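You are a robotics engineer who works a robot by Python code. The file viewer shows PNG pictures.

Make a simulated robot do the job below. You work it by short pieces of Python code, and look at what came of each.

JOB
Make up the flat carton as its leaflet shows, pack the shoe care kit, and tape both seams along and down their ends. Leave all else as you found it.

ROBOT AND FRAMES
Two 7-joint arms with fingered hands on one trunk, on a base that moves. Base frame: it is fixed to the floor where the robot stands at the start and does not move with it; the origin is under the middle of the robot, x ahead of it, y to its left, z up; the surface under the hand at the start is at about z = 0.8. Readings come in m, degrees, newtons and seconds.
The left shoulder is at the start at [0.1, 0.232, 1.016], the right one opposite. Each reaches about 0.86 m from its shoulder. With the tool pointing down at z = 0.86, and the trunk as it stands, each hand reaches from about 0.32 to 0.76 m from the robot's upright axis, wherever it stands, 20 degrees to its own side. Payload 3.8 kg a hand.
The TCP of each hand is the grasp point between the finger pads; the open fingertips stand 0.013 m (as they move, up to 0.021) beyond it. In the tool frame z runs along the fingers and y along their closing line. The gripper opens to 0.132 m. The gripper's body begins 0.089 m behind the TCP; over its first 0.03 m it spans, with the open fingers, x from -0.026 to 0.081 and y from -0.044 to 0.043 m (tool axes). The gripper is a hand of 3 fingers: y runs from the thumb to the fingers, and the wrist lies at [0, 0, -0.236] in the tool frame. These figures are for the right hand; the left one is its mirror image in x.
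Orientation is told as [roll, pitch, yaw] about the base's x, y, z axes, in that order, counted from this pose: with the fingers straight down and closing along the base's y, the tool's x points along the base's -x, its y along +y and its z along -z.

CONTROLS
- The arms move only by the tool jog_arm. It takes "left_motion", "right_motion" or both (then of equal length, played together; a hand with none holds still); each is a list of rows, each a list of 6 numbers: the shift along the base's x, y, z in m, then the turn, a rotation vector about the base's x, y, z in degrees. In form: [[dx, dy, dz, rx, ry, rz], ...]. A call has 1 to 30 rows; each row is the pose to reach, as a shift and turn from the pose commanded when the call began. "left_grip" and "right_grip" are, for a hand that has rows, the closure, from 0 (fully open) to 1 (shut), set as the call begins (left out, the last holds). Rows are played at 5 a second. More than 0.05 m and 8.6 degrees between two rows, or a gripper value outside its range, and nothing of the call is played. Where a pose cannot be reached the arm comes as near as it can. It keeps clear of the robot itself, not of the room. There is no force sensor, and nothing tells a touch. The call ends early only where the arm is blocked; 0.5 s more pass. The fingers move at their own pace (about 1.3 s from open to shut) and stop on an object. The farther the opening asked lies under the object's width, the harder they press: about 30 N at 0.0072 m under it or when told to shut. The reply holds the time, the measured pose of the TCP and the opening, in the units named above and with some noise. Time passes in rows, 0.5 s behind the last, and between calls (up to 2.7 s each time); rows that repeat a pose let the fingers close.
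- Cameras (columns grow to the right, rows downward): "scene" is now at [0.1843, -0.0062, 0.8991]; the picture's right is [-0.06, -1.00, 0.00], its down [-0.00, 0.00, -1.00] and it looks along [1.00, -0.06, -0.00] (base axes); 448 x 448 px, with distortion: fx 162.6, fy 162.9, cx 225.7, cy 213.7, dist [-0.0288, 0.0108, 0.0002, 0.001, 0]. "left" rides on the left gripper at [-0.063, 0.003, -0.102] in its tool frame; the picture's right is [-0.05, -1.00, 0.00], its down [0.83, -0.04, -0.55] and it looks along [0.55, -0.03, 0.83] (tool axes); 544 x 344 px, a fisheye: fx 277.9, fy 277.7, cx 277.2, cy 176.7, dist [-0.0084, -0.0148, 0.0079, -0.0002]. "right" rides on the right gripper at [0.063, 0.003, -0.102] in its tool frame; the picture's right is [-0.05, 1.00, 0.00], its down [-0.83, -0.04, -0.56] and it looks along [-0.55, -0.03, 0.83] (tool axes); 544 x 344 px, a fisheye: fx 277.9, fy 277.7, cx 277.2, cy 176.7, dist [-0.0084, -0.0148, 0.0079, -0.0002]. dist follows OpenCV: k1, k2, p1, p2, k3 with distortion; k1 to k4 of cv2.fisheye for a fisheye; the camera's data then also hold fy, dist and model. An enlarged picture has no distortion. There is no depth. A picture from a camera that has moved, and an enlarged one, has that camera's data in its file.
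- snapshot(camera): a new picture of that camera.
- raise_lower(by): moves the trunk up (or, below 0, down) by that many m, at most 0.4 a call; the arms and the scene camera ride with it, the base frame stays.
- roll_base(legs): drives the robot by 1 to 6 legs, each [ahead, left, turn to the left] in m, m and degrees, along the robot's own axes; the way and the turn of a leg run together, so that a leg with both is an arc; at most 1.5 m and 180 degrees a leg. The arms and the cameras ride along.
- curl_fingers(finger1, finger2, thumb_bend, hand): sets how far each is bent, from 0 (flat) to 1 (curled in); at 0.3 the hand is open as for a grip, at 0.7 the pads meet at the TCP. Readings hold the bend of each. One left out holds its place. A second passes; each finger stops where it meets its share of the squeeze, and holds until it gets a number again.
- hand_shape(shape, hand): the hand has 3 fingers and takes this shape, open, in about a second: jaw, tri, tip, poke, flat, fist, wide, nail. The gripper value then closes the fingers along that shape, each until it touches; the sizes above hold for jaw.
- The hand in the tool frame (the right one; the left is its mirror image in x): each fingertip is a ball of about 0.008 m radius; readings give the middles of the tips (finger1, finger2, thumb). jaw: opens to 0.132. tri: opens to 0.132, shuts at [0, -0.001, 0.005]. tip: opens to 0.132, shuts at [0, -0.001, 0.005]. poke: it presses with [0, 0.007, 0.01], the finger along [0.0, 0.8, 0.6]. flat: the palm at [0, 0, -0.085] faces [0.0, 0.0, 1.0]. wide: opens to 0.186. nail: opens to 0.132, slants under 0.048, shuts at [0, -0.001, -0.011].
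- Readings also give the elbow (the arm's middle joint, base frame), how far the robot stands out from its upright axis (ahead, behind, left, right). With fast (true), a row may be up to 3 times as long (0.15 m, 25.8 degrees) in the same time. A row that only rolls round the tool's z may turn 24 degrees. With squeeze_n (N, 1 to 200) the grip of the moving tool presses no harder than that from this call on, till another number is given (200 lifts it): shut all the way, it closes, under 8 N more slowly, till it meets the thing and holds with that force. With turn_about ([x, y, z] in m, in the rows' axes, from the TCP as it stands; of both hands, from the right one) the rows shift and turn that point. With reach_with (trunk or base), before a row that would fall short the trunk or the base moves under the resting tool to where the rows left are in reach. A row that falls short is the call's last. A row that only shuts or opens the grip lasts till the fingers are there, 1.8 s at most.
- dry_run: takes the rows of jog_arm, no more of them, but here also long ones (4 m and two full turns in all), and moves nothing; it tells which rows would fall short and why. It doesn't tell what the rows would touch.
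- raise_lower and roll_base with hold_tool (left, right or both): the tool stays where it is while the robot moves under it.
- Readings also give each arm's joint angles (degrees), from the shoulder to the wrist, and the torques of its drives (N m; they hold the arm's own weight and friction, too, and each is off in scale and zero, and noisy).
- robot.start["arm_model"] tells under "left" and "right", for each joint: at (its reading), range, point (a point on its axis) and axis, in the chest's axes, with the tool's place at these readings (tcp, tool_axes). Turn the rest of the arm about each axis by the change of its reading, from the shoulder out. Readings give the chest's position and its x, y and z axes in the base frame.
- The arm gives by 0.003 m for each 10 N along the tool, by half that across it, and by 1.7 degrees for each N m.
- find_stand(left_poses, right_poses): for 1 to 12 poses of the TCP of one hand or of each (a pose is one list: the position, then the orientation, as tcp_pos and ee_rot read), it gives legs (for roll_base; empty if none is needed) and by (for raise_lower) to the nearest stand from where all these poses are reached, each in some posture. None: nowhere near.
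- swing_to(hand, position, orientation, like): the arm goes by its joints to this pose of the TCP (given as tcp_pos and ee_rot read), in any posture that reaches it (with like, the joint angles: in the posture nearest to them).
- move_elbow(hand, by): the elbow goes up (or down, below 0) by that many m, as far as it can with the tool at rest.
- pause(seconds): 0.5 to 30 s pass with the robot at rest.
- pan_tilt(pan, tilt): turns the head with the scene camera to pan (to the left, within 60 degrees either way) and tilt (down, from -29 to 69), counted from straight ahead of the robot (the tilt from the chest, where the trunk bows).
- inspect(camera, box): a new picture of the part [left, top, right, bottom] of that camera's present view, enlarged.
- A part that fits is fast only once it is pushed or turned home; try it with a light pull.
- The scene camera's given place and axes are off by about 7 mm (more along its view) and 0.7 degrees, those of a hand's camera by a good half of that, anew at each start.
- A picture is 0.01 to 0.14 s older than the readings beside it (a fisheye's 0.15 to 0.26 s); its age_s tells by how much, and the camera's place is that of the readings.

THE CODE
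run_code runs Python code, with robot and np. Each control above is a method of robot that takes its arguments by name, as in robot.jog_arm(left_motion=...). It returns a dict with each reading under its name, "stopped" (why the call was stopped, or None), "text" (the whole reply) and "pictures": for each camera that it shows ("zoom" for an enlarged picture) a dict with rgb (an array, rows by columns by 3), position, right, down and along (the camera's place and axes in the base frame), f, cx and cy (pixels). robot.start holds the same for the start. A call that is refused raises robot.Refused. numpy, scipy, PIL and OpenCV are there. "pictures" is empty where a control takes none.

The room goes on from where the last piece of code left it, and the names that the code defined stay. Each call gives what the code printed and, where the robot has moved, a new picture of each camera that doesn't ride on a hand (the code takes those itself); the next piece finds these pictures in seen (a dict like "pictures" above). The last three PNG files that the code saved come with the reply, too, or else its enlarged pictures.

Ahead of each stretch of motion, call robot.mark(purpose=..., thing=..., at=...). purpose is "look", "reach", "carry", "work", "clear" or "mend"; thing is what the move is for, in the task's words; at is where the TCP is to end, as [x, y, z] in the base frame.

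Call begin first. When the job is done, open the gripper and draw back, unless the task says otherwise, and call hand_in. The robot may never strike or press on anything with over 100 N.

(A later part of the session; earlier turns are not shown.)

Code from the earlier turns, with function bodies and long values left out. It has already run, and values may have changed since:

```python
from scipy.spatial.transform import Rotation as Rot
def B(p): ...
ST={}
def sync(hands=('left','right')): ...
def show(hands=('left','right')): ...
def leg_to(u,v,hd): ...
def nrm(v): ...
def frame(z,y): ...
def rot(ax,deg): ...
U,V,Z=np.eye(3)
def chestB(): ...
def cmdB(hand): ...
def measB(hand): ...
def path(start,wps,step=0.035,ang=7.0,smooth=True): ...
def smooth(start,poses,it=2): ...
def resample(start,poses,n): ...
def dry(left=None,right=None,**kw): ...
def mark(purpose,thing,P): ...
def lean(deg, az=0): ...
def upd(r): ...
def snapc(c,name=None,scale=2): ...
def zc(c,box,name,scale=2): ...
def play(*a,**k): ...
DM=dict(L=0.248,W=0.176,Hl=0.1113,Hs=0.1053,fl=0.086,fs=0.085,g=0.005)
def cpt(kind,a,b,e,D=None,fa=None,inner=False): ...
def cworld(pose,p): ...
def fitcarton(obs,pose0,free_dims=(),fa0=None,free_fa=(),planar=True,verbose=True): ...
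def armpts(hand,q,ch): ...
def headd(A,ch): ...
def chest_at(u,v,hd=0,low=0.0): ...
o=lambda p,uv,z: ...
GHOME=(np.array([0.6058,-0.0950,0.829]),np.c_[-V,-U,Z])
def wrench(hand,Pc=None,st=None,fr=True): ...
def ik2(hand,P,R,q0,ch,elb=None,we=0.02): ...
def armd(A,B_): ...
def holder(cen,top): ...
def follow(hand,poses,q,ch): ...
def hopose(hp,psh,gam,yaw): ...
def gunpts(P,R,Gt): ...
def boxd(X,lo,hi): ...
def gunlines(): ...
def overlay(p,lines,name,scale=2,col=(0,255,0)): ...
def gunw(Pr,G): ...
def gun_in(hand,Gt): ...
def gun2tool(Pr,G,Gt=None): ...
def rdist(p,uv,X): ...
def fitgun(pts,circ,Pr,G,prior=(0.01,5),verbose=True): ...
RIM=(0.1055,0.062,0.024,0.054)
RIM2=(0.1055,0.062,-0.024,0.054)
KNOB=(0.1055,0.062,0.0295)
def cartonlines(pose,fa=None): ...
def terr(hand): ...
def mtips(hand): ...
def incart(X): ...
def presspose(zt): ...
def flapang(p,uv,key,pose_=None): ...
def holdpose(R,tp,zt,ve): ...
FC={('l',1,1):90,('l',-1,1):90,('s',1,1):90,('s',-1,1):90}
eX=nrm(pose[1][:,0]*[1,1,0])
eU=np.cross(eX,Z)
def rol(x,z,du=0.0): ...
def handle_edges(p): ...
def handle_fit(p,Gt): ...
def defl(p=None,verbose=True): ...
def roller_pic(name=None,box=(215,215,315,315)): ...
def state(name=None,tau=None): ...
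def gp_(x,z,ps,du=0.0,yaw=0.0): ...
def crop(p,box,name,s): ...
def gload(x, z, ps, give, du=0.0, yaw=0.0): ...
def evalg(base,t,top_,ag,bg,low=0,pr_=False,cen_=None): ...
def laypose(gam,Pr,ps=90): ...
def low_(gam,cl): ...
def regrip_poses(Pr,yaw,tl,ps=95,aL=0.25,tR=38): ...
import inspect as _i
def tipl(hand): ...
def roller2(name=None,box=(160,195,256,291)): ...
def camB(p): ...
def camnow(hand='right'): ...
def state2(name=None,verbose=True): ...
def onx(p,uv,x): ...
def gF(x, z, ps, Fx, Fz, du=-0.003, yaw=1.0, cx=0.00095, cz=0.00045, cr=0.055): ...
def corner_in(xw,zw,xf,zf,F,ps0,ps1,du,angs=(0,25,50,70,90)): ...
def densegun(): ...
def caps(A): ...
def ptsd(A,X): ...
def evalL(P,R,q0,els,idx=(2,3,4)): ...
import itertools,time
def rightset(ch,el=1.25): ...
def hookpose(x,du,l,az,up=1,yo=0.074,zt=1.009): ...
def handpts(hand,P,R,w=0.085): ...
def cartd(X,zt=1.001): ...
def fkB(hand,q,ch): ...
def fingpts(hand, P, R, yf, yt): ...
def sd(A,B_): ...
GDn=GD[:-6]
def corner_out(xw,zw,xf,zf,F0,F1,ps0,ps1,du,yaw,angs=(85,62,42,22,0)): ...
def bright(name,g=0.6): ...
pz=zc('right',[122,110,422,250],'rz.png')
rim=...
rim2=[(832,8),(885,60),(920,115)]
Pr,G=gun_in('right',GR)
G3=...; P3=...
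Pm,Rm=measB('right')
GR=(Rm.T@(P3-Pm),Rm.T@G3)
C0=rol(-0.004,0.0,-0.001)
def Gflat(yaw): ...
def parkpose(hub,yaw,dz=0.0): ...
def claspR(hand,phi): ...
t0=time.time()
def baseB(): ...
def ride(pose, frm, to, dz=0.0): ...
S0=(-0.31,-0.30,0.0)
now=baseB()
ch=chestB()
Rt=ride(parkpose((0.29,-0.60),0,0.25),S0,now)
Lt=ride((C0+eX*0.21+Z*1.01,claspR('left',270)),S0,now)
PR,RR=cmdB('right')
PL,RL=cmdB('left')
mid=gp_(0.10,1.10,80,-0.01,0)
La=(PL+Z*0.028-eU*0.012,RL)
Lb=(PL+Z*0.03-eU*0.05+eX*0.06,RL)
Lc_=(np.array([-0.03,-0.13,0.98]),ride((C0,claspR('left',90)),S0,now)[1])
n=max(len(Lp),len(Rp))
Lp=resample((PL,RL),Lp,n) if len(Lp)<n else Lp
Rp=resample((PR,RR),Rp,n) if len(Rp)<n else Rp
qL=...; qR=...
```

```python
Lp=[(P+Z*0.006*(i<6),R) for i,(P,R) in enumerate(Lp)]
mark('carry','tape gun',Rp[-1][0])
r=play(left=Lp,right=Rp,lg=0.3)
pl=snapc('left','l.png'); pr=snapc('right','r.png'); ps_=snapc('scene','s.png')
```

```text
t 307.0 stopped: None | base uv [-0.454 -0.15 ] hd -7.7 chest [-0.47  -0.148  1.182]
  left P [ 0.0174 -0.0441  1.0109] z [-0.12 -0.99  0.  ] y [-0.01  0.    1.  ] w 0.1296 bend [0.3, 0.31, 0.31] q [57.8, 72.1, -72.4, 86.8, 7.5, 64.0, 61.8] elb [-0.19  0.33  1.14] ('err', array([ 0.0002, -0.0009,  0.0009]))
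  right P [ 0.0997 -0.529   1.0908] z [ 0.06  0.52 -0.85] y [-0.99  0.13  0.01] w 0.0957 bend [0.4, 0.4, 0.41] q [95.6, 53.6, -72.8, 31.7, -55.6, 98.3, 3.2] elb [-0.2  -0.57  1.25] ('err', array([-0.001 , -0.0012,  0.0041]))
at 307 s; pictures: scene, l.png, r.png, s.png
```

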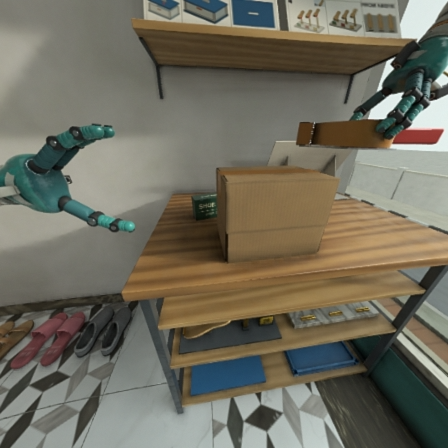

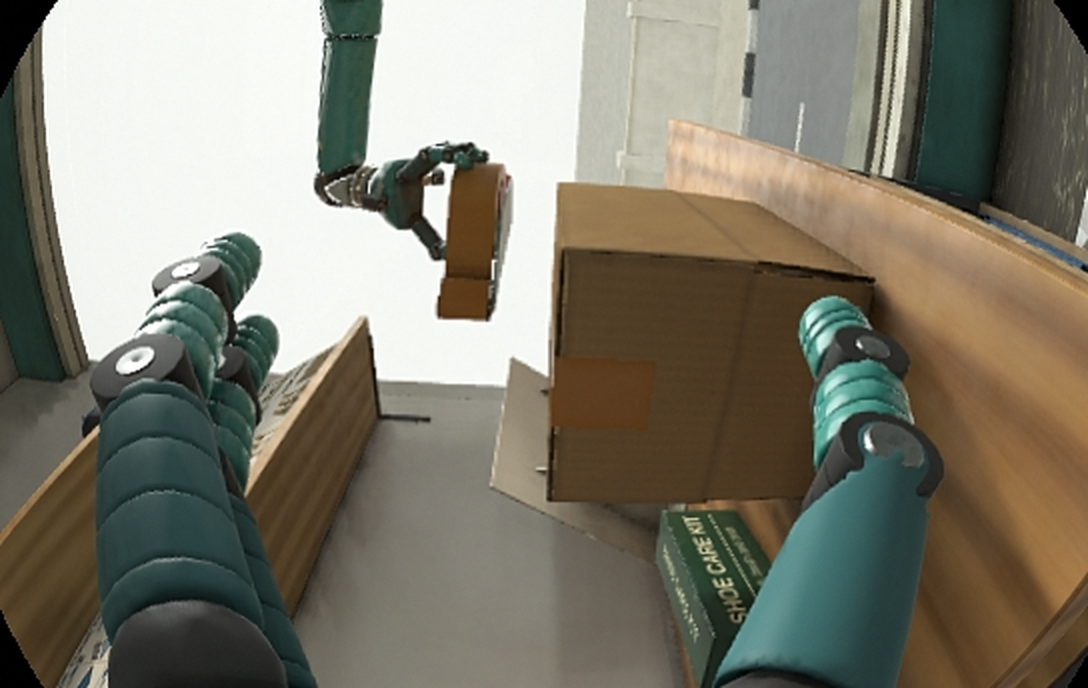

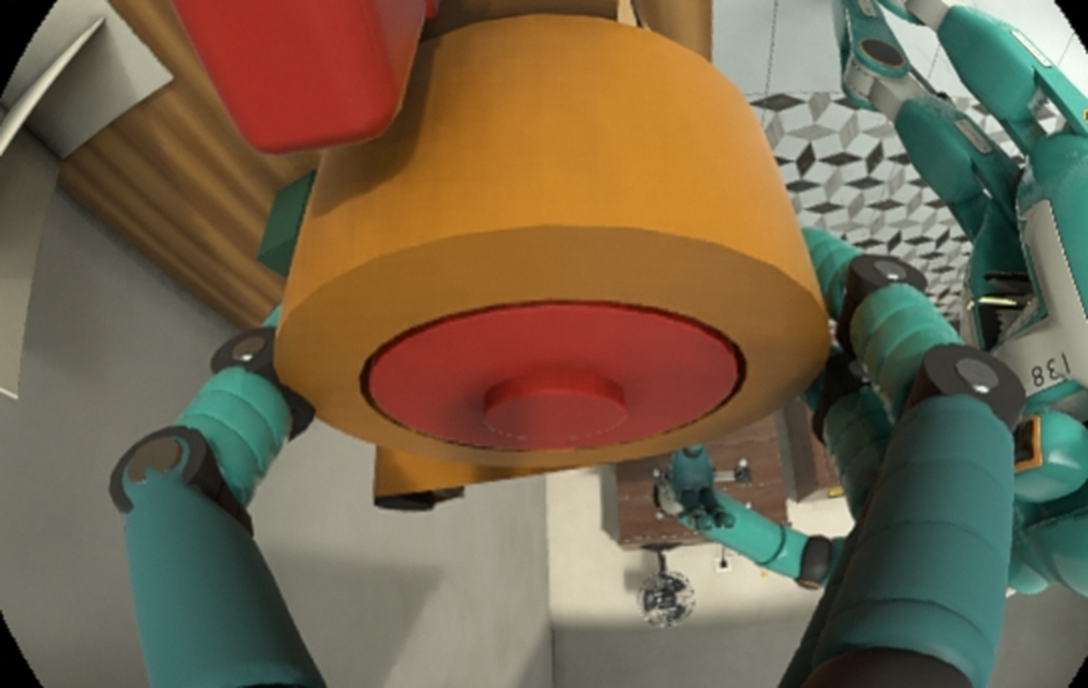

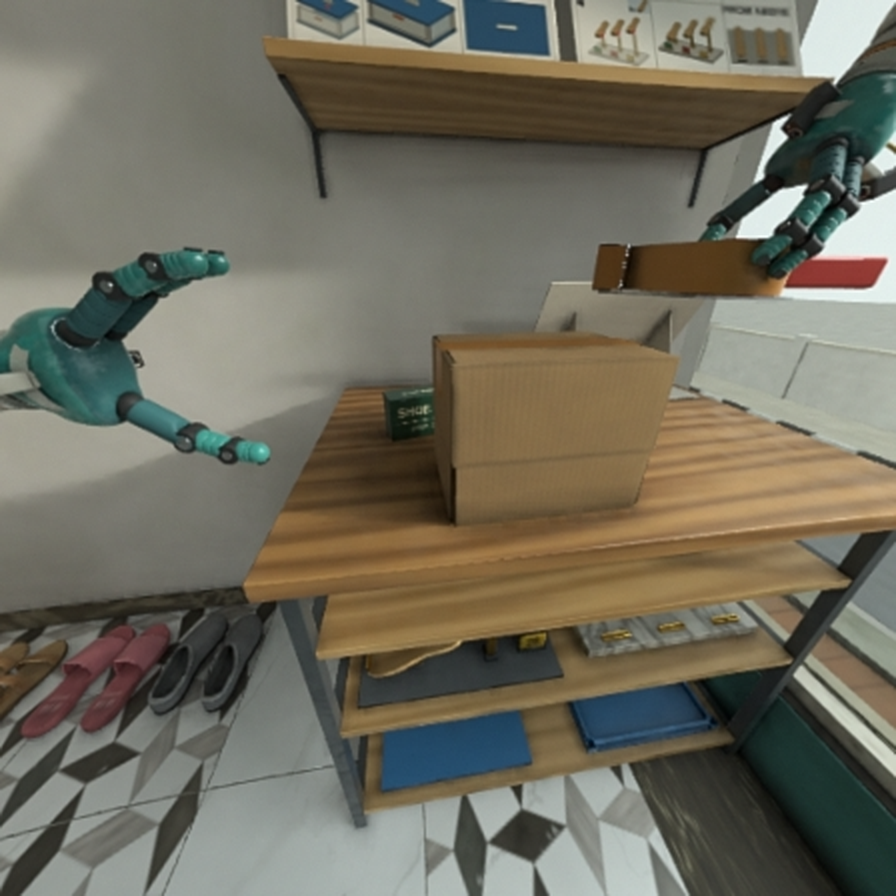

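```python
mark('carry','tape gun',parkpose((0.29,-0.60),0,0.17)[0])
r=upd(robot.roll_base(legs=[leg_to(*S0)])); print(r['stopped'])
r=upd(robot.raise_lower(by=-0.08)); print(r['stopped']); sync(); show()
pz=zc('right',[122,110,422,250],'rz.png'); pr=snapc('right','r.png'); ps_=snapc('scene','s.png')
```

```text
None
None
t 310.9 stopped: None | base uv [-0.314 -0.303] hd 0.2 chest [-0.278 -0.302  1.104]
  left P [ 0.1407 -0.133   0.9306] z [ 0.01 -1.    0.  ] y [-0.  0.  1.] w 0.1296 bend [0.3, 0.31, 0.31] q [51.2, 79.9, -47.5, 99.5, -0.5, 58.8, 66.9] elb [-0.11  0.23  1.04] ('err', array([0., 0., 0.]))
  right P [ 0.2883 -0.6036  1.0112] z [-0.01  0.52 -0.85] y [-1.   -0.    0.01] w 0.0957 bend [0.4, 0.4, 0.41] q [99.2, 70.7, -53.5, 60.1, -63.0, 97.2, 18.3] elb [ 0.   -0.76  1.14] ('err', array([0., 0., 0.]))
at 311 s; pictures: scene, rz.png, r.png, s.png
```

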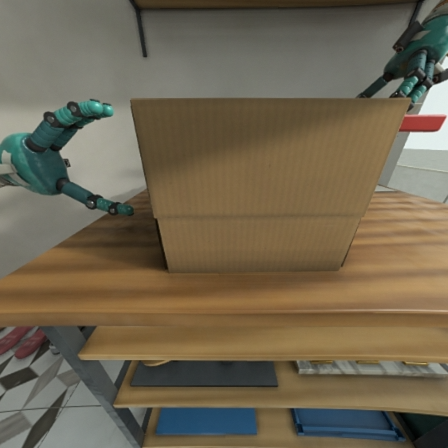

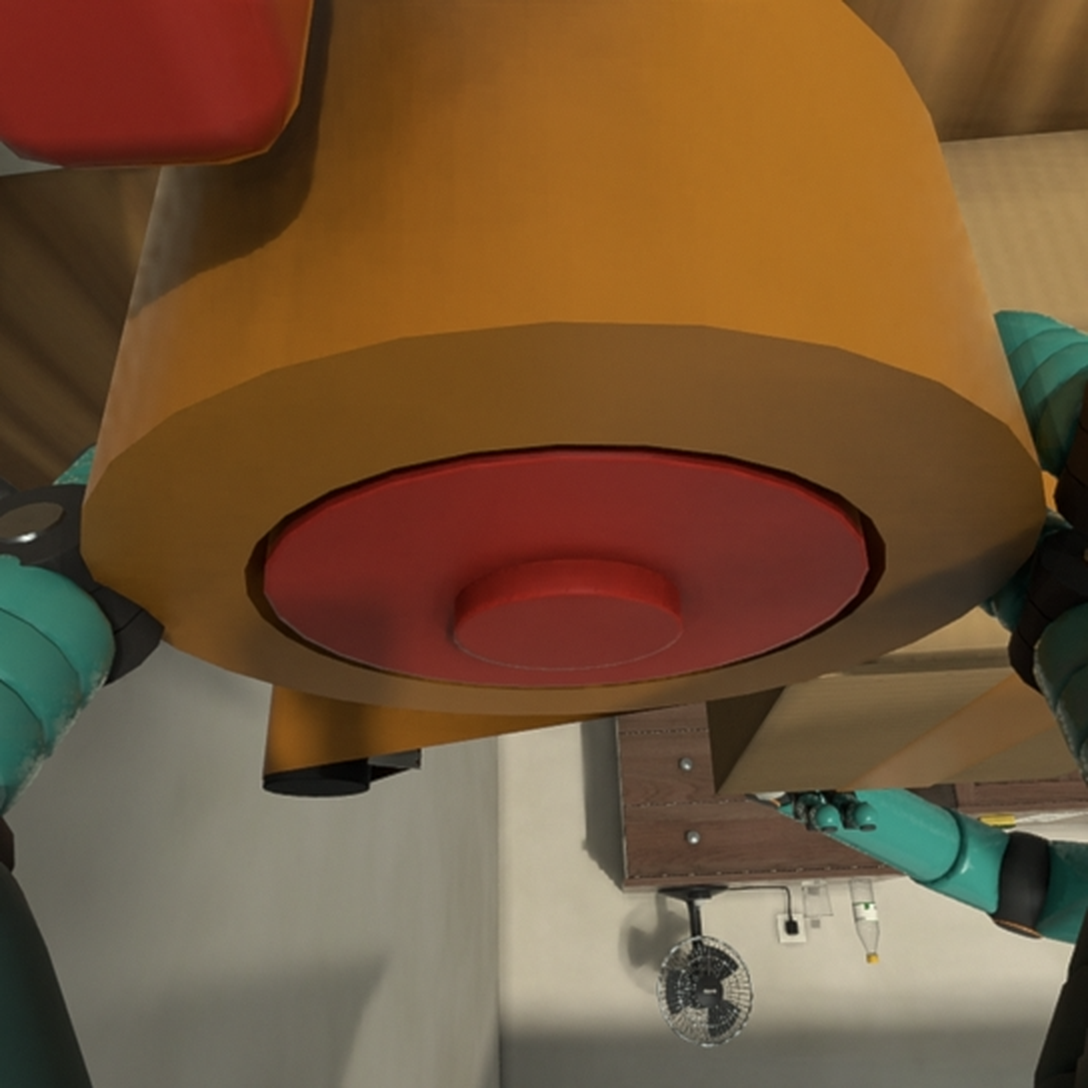

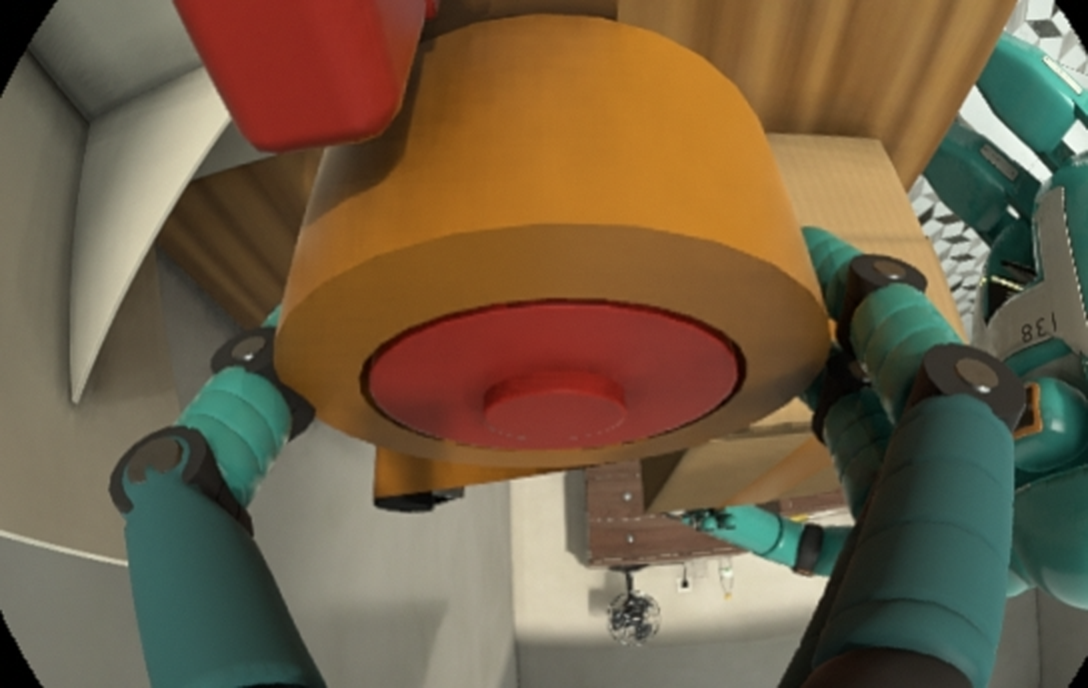

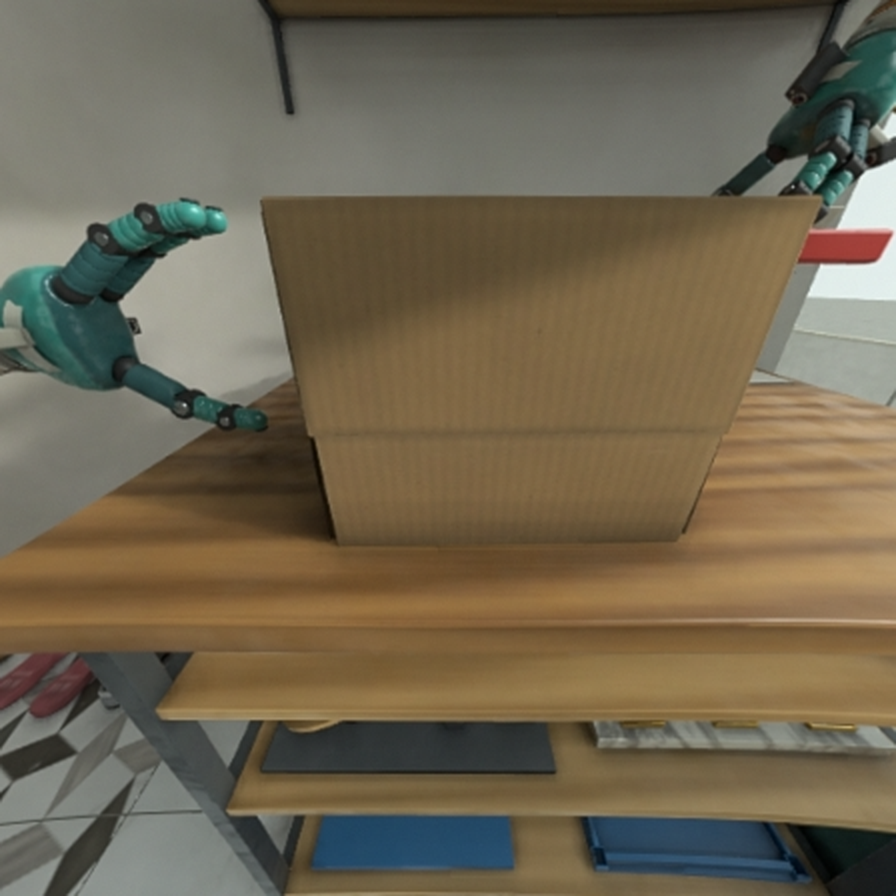

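```python
rim=[(81,535),(108,466),(265,372),(410,336),(570,321),(720,328),(850,352),(990,420),(1042,500),(1020,572),(880,660),(660,707),(450,712),(280,686),(170,643)]
rim2=[(850,8),(895,55),(932,115)]
Pr,G=gun_in('right',GR)
P3,G3=fitgun([(pz,(568,631),KNOB)],[(pz,rim,RIM),(pz,rim2,RIM2),(pz,[(263,786),(316,797),(370,786)],(0,0,0.025,0.012))],Pr,G,prior=(0.005,4))
Pm,Rm=measB('right'); GR=(Rm.T@(P3-Pm),Rm.T@G3); GR0=GR; print(GR); print('tips',((mtips('right')-P3)@G3).round(4))
for uv in[(0,530),(128,566),(75,403),(190,182),(163,218)]: pass
print('leaflet base edge',[o(pr,uv,0.803).round(3) for uv in[(190,182),(300,158)]],'carton corner',o(pr,(880,140),0.8).round(3),o(pr,(770,133),0.8).round(3))
PK=parkpose((0.297,-0.60),0,0.0); eR=np.array([-0.001,-0.001,0.004])
ps=path(cmdB('right'),[(PK[0]+Z*0.03,PK[1],0.035),(PK[0]+Z*0.008,PK[1],0.012)])
mark('carry','tape gun',PK[0])
r=play(right=ps)
Pr,G=gun_in('right',GR); print(Pr+G@np.array([0.1055,0.062,0]),G.round(3),wrench('right')[0])
pr=snapc('right','r.png')
```

```text
roller [ 0.3519 -0.4972  1.0076] shift [-0.0005  0.0017  0.0029] rot [ 1.8 -0.   0.1] res [1.8 0.  0.  0.1 0.1 0.1 0.1 0.1 0.3 0.2 0.2 0.3 0.1 0.  0.1 0.1 0.1 0.1
 0.2 0.1 0.5 0.1]
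(array([-0.08898471, -0.06403407,  0.0579349 ]), array([[ 0.86431895, -0.01204789, -0.50279976],
       [ 0.02102924,  0.99970448,  0.01219499],
       [-0.50250425,  0.02111386, -0.86431689]]))
tips [[ 0.1164  0.1204 -0.0035]
 [ 0.0955  0.1188  0.0086]
 [ 0.1045  0.0037  0.0023]]
leaflet base edge [array([ 0.557, -0.471,  0.803]), array([ 0.459, -0.47 ,  0.803])] carton corner [ 0.055 -0.462  0.8  ] [ 0.144 -0.461  0.8  ]
t 312.7 stopped: None | base uv [-0.314 -0.303] hd 0.2 chest [-0.278 -0.302  1.104]
  right P [ 0.2977 -0.5996  0.8461] z [-0.02  0.5  -0.86] y [-1.   -0.02  0.01] w 0.0958 bend [0.4, 0.4, 0.41] q [84.5, 64.9, -55.7, 59.3, -66.8, 82.9, 8.7] elb [ 0.01 -0.75  1.07] ('err', array([0.0005, 0.0022, 0.001 ]))
[ 0.29749078 -0.59775975  0.83998948] [[-0.002 -1.    -0.003]
 [-1.     0.002 -0.002]
 [-0.002 -0.003  1.   ]] [-0.   0.2 -3.2]
at 313 s; pictures: scene, r.png
```

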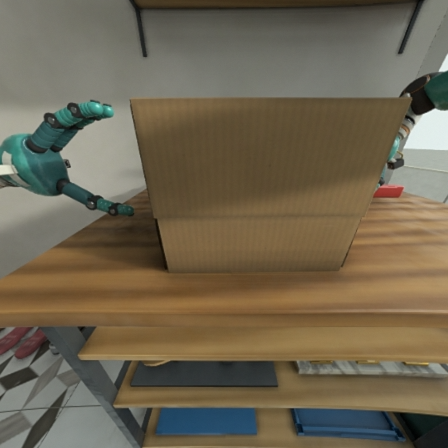

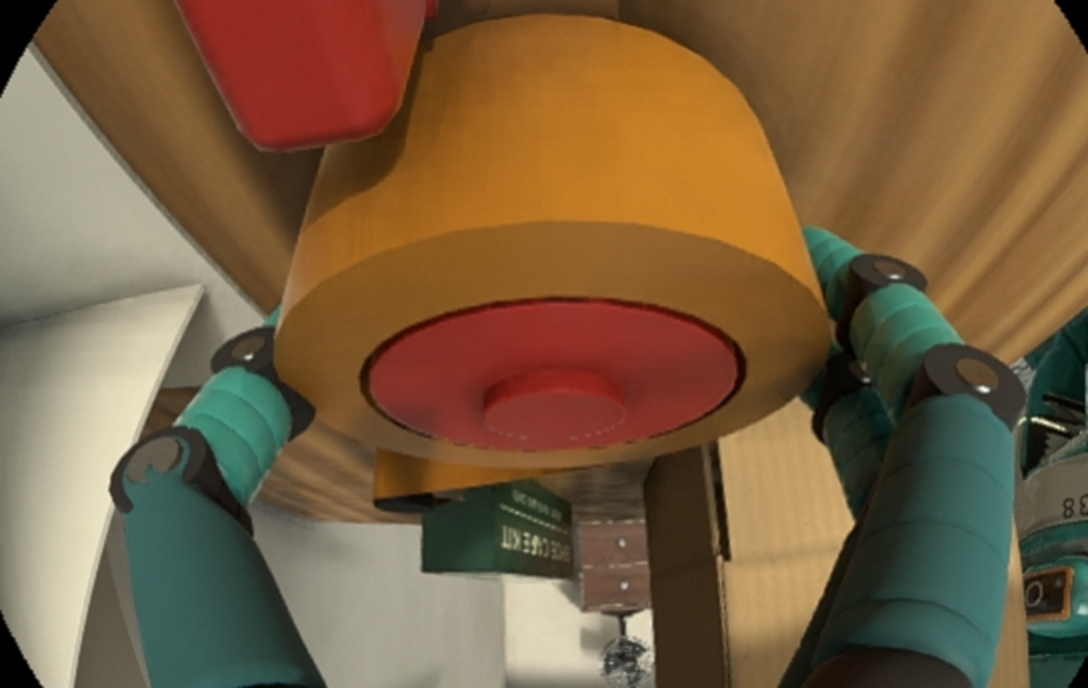

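```python
PR,RR=cmdB('right'); P1=PR-Z*0.0115
mark('carry','tape gun',P1)
r=play(right=resample((PR,RR),[(P1,RR)],2),quiet=True); print(wrench('right')[0],terr('right'))
PKr=measB('right')
mark('clear','tape gun',P1-RR[:,2]*0.08)
r=play(right=[(P1,RR)],rg=0.06)
pz=zc('right',[122,110,422,250],'rz.png')
Rc=claspR('right',90); Pc_=C0-eX*0.20+Z*0.935
Rp=path((P1,RR),[(P1-RR[:,2]*0.085,RR,0.03),(np.array([0.22,-0.62,0.965]),Rot.from_matrix([RR,Rc]).mean().as_matrix(),0.04),(Pc_,Rc,0.04)],ang=8.3)
Rp=smooth((P1,RR),Rp,1); print(len(Rp))
GPK=gun_in('right',GR); gp=GPK[0]+GDn@GPK[1].T
print([round(sd(fingpts('right',P,R,0.07,0.07),np.c_[gp,0*gp[:,0]]),3) for P,R in Rp]); print([round(min(cartd(f[None,:3],1.0)-f[3] for f in fingpts('right',P,R,0.07,0.07)),3) for P,R in Rp])
dry(right=Rp)
```

```text
[-1.5 -0.6  7.2] [0.000507   0.00252477 0.00578648]
t 315.7 stopped: None | base uv [-0.314 -0.303] hd 0.2 chest [-0.278 -0.302  1.104]
  right P [ 0.2961 -0.5987  0.8328] z [-0.02  0.5  -0.86] y [-1.   -0.02  0.01] w 0.122 bend [0.33, 0.32, 0.33] q [83.5, 64.3, -55.9, 58.9, -67.1, 81.8, 8.0] elb [ 0.   -0.75  1.06] ('err', array([-0.0012,  0.0032, -0.0008]))
17
[np.float64(0.01), np.float64(0.025), np.float64(0.043), np.float64(0.047), np.float64(0.046), np.float64(0.046), np.float64(0.047), np.float64(0.051), np.float64(0.054), np.float64(0.052), np.float64(0.044), np.float64(0.037), np.float64(0.033), np.float64(0.037), np.float64(0.05), np.float64(0.067), np.float64(0.085)]
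[np.float64(0.133), np.float64(0.148), np.float64(0.156), np.float64(0.154), np.float64(0.148), np.float64(0.141), np.float64(0.136), np.float64(0.131), np.float64(0.127), np.float64(0.122), np.float64(0.115), np.float64(0.105), np.float64(0.096), np.float64(0.087), np.float64(0.079), np.float64(0.071), np.float64(0.064)]
every row is in reach
right fingertips at the last pose, as now bent (base frame): [[0.53, -0.326, 1.002], [0.554, -0.323, 1.003], [0.542, -0.325, 0.862]]
at 316 s; pictures: scene, rz.png
```

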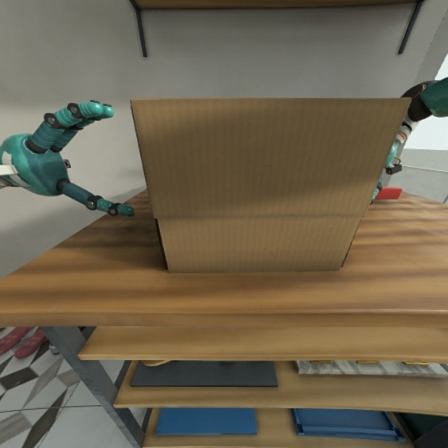

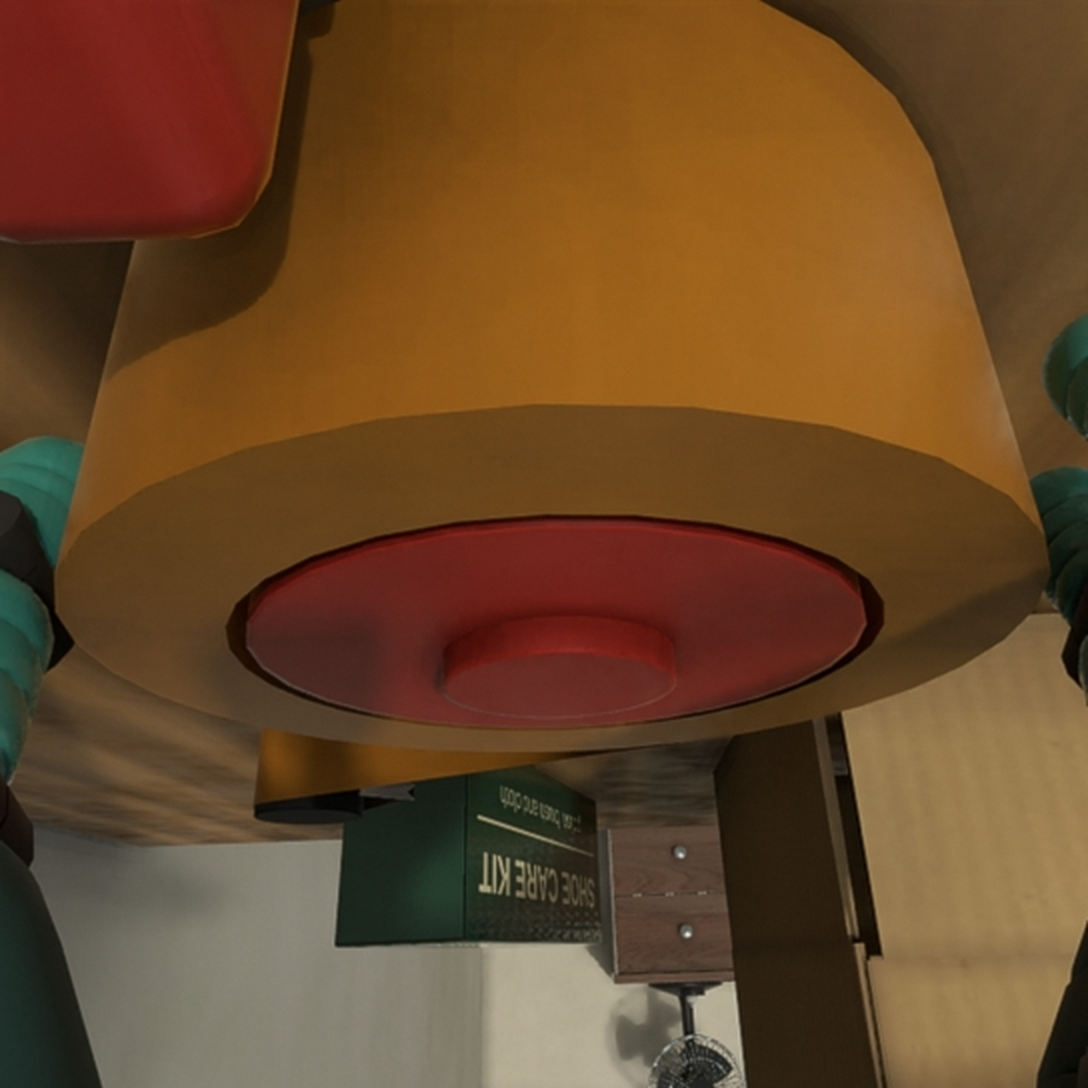

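```python
rim=[(55,590),(95,522),(230,458),(400,417),(600,404),(800,422),(940,460),(1025,515),(1047,570),(1000,638),(860,708),(650,746),(440,749),(260,727),(120,678)]
rim2=[(780,10),(850,52),(910,115)]
GPK=fitgun([(pz,(560,685),KNOB)],[(pz,rim,RIM),(pz,rim2,RIM2),(pz,[(254,811),(308,823),(362,812)],(0,0,0.025,0.012))],*GPK,prior=(0.005,4))
print(GPK[0]+GPK[1]@np.array([0.1055,0.062,0]),GPK[1].round(3))
PL,RL=cmdB('left'); Lq=resample((PL,RL),[(C0+eX*0.175+Z*0.925,claspR('left',90))],len(Rp))
mark('reach','carton',Rp[-1][0])
r=play(right=Rp[:4],quiet=True)
r=play(left=Lq[4:],right=Rp[4:],lg=0.75,rg=0.75)
print(ST['left_fingertips'],ST['right_fingertips'],ST['right_shape'])
pl=snapc('left','l.png'); pr=snapc('right','r.png'); ps_=snapc('scene','s.png')
```

```text
roller [ 0.3595 -0.4932  0.832 ] shift [ 0.0017 -0.0018  0.0051] rot [-0.3  0.   0.1] res [1.7 0.  0.  0.2 0.1 0.1 0.1 0.1 0.2 0.1 0.1 0.3 0.2 0.  0.2 0.3 0.1 0.2
 0.3 0.1 0.4 0. ]
[ 0.29762017 -0.59873953  0.83236532] [[ 0.001 -1.    -0.003]
 [-1.    -0.001  0.005]
 [ 0.005 -0.003  1.   ]]
t 320.4 stopped: None | base uv [-0.314 -0.303] hd 0.2 chest [-0.278 -0.302  1.104]
  left P [ 0.1425 -0.1673  0.9245] z [ 0.01 -1.   -0.01] y [ 0.   -0.01  1.  ] w 0.0468 bend [0.56, 0.56, 0.56] q [53.2, 76.6, -49.1, 101.7, -2.8, 53.4, 68.1] elb [-0.1   0.22  1.02] ('err', array([-0.0001, -0.0009, -0.0005]))
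  right P [ 0.1483 -0.5393  0.9326] z [-0.01  1.   -0.  ] y [-0.  0.  1.] w 0.0341 bend [0.6, 0.6, 0.59] q [50.0, 81.7, -45.7, 88.4, -0.9, 73.1, 68.1] elb [-0.12 -0.84  1.04] ('err', array([ 0.0016,  0.002 , -0.0024]))
[[-0.0116, 0.031, 0.005], [0.0121, 0.0317, 0.0057], [-0.0007, -0.0317, 0.0037]] [[0.0122, 0.0246, 0.0051], [-0.0122, 0.0256, 0.0047], [-0.0003, -0.0263, 0.0041]] jaw
at 320 s; pictures: scene, l.png, r.png, s.png
```

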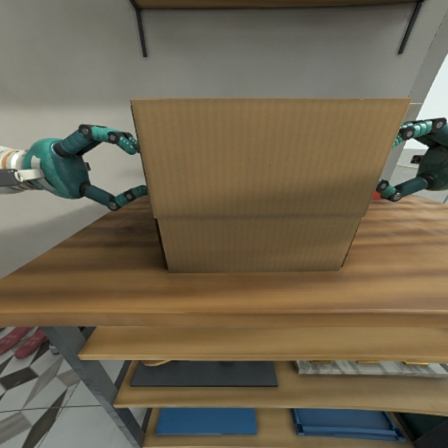

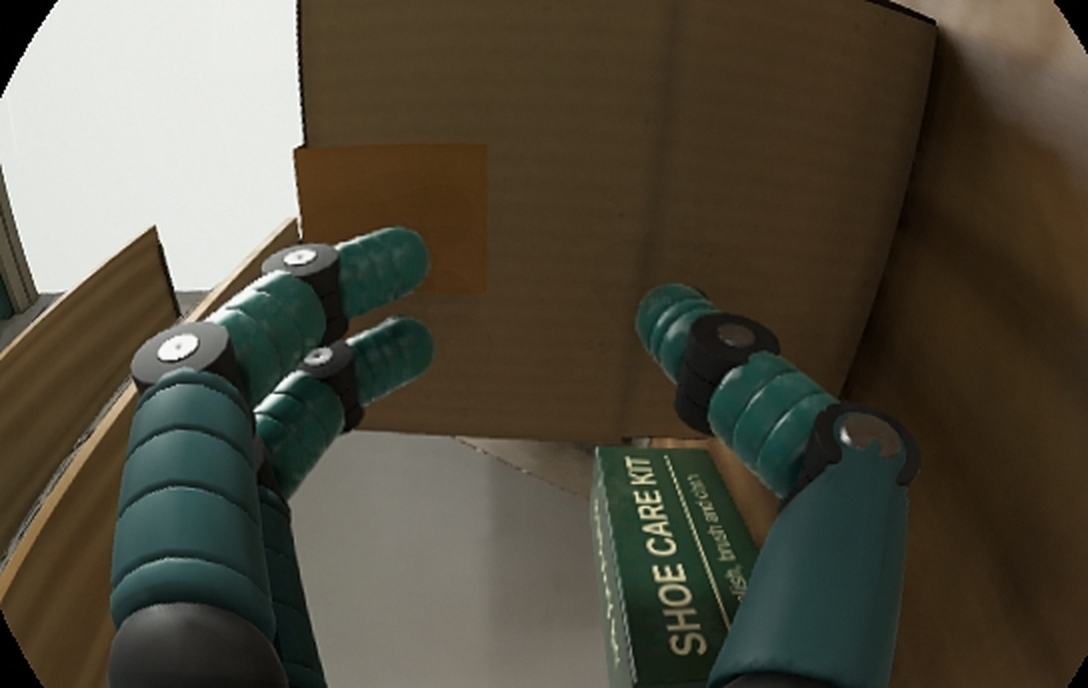

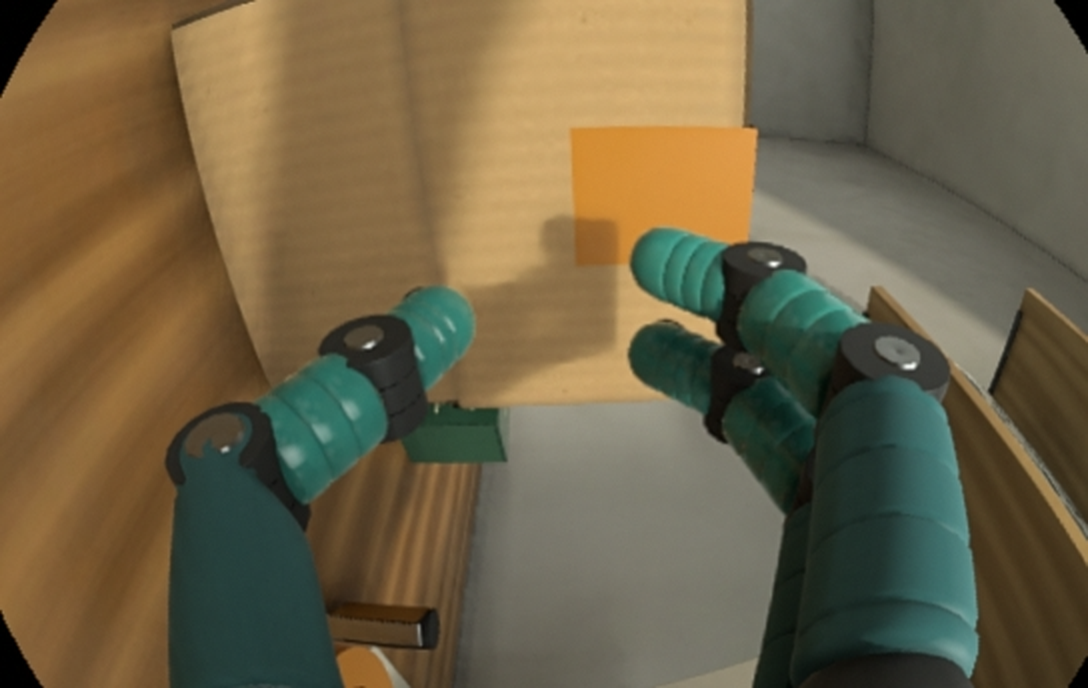

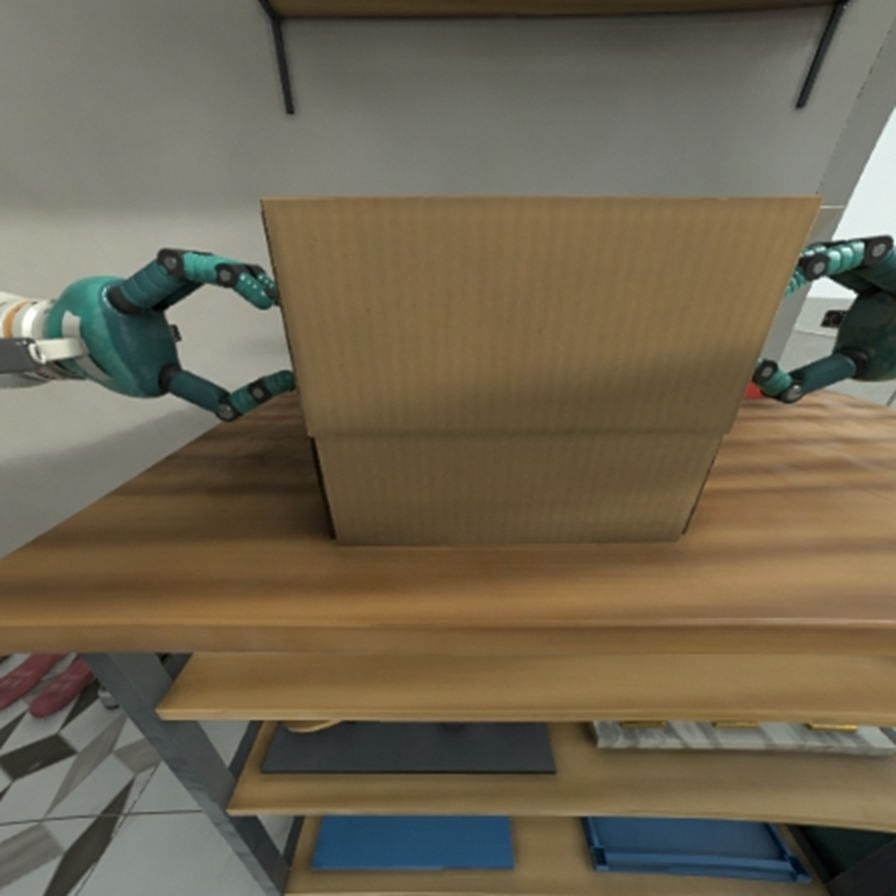

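```python
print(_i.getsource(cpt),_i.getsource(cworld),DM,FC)
pose0=(np.array([C0[0],C0[1],0.9417]),np.c_[eX,-eU,Z],-1.2)
obs=[(ps_,(262,199),('l',1,1,1)),(ps_,(820,197),('l',1,-1,1)),(ps_,(306,436),('l',1,1,-1)),(ps_,(729,434),('l',1,-1,-1))]
pose,D_,fa_=fitcarton(obs,pose0,fa0=FC)
for uv in[(487,145),(488,293),(295,150),(622,438),(937,22)]: print('L',onx(pl,uv,0.119))
for uv in[(571,128),(576,265),(756,128),(462,403),(172,28)]: print('R',onx(pr,uv,-0.128))
print(incart(o(pl,(937,22),0.8)),incart(o(pl,(843,392),0.8)),incart(o(pr,(172,28),0.8)),incart(o(pr,(268,385),0.8)))
```

```text
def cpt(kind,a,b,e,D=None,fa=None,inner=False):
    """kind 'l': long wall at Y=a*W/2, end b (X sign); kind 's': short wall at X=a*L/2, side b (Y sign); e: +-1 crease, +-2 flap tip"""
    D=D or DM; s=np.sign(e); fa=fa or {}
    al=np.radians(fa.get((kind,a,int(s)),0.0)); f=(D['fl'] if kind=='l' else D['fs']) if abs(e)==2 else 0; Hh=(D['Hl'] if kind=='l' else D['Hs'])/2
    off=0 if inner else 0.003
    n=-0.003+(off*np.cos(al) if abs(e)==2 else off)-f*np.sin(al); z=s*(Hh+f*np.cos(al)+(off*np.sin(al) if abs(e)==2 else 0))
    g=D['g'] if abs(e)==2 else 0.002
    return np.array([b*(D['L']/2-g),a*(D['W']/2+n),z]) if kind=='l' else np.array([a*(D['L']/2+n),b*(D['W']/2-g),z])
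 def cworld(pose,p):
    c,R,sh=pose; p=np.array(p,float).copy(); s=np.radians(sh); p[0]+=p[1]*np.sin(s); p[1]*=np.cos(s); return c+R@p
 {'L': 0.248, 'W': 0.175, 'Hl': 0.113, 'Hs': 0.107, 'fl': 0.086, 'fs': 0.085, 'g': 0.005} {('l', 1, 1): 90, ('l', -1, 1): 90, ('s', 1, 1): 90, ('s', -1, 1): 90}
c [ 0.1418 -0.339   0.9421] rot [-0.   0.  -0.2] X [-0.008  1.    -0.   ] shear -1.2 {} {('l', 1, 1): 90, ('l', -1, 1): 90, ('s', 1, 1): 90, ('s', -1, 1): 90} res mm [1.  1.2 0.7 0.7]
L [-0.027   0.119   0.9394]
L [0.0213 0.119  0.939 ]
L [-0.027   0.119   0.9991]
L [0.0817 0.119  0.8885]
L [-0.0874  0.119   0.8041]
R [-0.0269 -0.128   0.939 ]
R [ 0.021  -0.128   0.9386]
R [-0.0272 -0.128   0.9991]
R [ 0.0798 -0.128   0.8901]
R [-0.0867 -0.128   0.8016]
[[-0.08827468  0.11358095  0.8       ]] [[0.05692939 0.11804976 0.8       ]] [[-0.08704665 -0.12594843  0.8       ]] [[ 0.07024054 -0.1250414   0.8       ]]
at 320 s; pictures: none, as the robot has not moved
```

```python
C1=rol(-0.004,0.0,-0.003); eLc=np.array([0,-0.001,0.0]); eRc=np.array([0.0015,0.002,-0.0024])
def cl(d,z,phi,c=None):
    c=C1 if c is None else c
    return (c+eX*d+Z*z-eLc,claspR('left',phi)),(c-eX*d+Z*z-eRc,claspR('right',phi))
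seq=[cl(0.160,0.928,90),cl(0.146,0.928,90),cl(0.138,0.928,90),cl(0.133,0.928,90)]
PR,RR=cmdB('right'); PL,RL=cmdB('left')
Lq=[((PL+seq[0][0][0])/2,RL)]+[s[0] for s in seq]; Rq=[((PR+seq[0][1][0])/2,RR)]+[s[1] for s in seq]
flip=[cl(0.133,z,90) for z in(0.94,0.96,0.976)]+[cl(0.133,0.976,p_) for p_ in np.linspace(90,-90,13)[1:]]+[cl(0.133,z,-90) for z in(0.93,0.89,0.87)]
dry(left=Lq+[s[0] for s in flip],right=Rq+[s[1] for s in flip])
mark('reach','carton',Rq[-1][0])
r=play(left=Lq,right=Rq,lg=0.81)
print(incart(mtips('left')).round(4),incart(mtips('right')).round(4),wrench('left')[0],wrench('right')[0])
```

```text
every row is in reach
left fingertips at the last pose, as now bent (base frame): [[0.507, -0.003, 0.839], [0.483, -0.007, 0.838], [0.494, -0.004, 0.901]]
right fingertips at the last pose, as now bent (base frame): [[0.541, -0.259, 0.845], [0.517, -0.262, 0.845], [0.529, -0.261, 0.896]]
t 321.9 stopped: None | base uv [-0.314 -0.303] hd 0.2 chest [-0.278 -0.302  1.104]
  left P [ 0.1421 -0.2022  0.9283] z [ 0.01 -1.   -0.  ] y [ 0. -0.  1.] w 0.0357 bend [0.6, 0.6, 0.59] q [55.9, 73.4, -50.4, 104.5, -4.5, 47.3, 69.9] elb [-0.09  0.21  1.01] ('err', array([0.001 , 0.0051, 0.0003]))
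  right P [ 0.1433 -0.4796  0.9281] z [-0.01  1.    0.  ] y [-0. -0.  1.] w 0.0344 bend [0.6, 0.6, 0.59] q [50.9, 78.6, -46.2, 96.8, -2.5, 61.9, 68.6] elb [-0.11 -0.83  1.03] ('err', array([ 0.0009, -0.0032, -0.0023]))
[[-0.0136  0.13    0.9537]
 [ 0.0105  0.1304  0.9532]
 [-0.0018  0.1313  0.9011]] [[-0.0159 -0.1372  0.9527]
 [ 0.0085 -0.1376  0.9537]
 [-0.0033 -0.138   0.9018]] [ 0.7  9.4 -0.2] [-0.5 -7.   3. ]
at 322 s; pictures: scene
```

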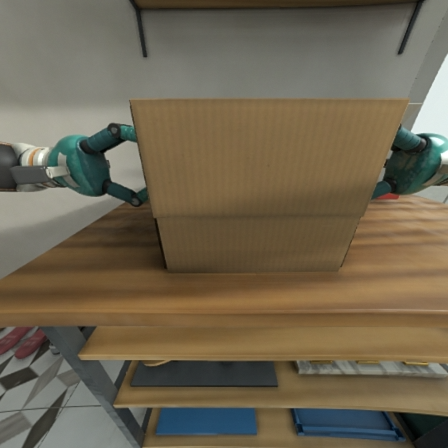

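```python
dC=0.131
phis=90-180*(0.5-0.5*np.cos(np.linspace(0,np.pi,17)[1:]))
flip=[cl(dC,z,90) for z in(0.928,0.938,0.958,0.976)]+[cl(dC,0.976,p_) for p_ in phis]
mark('carry','carton',flip[-1][1][0])
r=play(left=[s[0] for s in flip],right=[s[1] for s in flip])
print(incart(mtips('left')).round(4),incart(mtips('right')).round(4),wrench('left')[0],wrench('right')[0])
pl=snapc('left','l.png'); pr=snapc('right','r.png'); ps_=snapc('scene','s.png')
```

```text
t 326.4 stopped: None | base uv [-0.314 -0.303] hd 0.2 chest [-0.278 -0.301  1.101]
  left P [ 0.141  -0.2022  0.9761] z [ 0.01 -1.    0.01] y [-0.   -0.01 -1.  ] w 0.0351 bend [0.59, 0.59, 0.59] q [39.2, 48.7, -6.5, 108.0, -49.0, 61.5, -66.7] elb [-0.12  0.16  0.89] ('err', array([-0.0001,  0.0071,  0.0001]))
  right P [ 0.1443 -0.4783  0.9755] z [-0.    1.   -0.01] y [ 0.   -0.01 -1.  ] w 0.031 bend [0.62, 0.62, 0.61] q [36.0, 55.8, -1.5, 100.6, -39.2, 71.1, -73.4] elb [-0.13 -0.79  0.91] ('err', array([ 0.0018, -0.0039, -0.0029]))
[[ 0.008   0.1303  0.9502]
 [-0.0152  0.1296  0.9508]
 [-0.0031  0.1314  1.0033]] [[ 0.0101 -0.1363  0.955 ]
 [-0.0151 -0.1371  0.9542]
 [-0.0028 -0.1374  0.9974]] [-1.4 20.  -0.2] [  1.  -15.9  -1.4]
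at 326 s; pictures: scene, l.png, r.png, s.png
```

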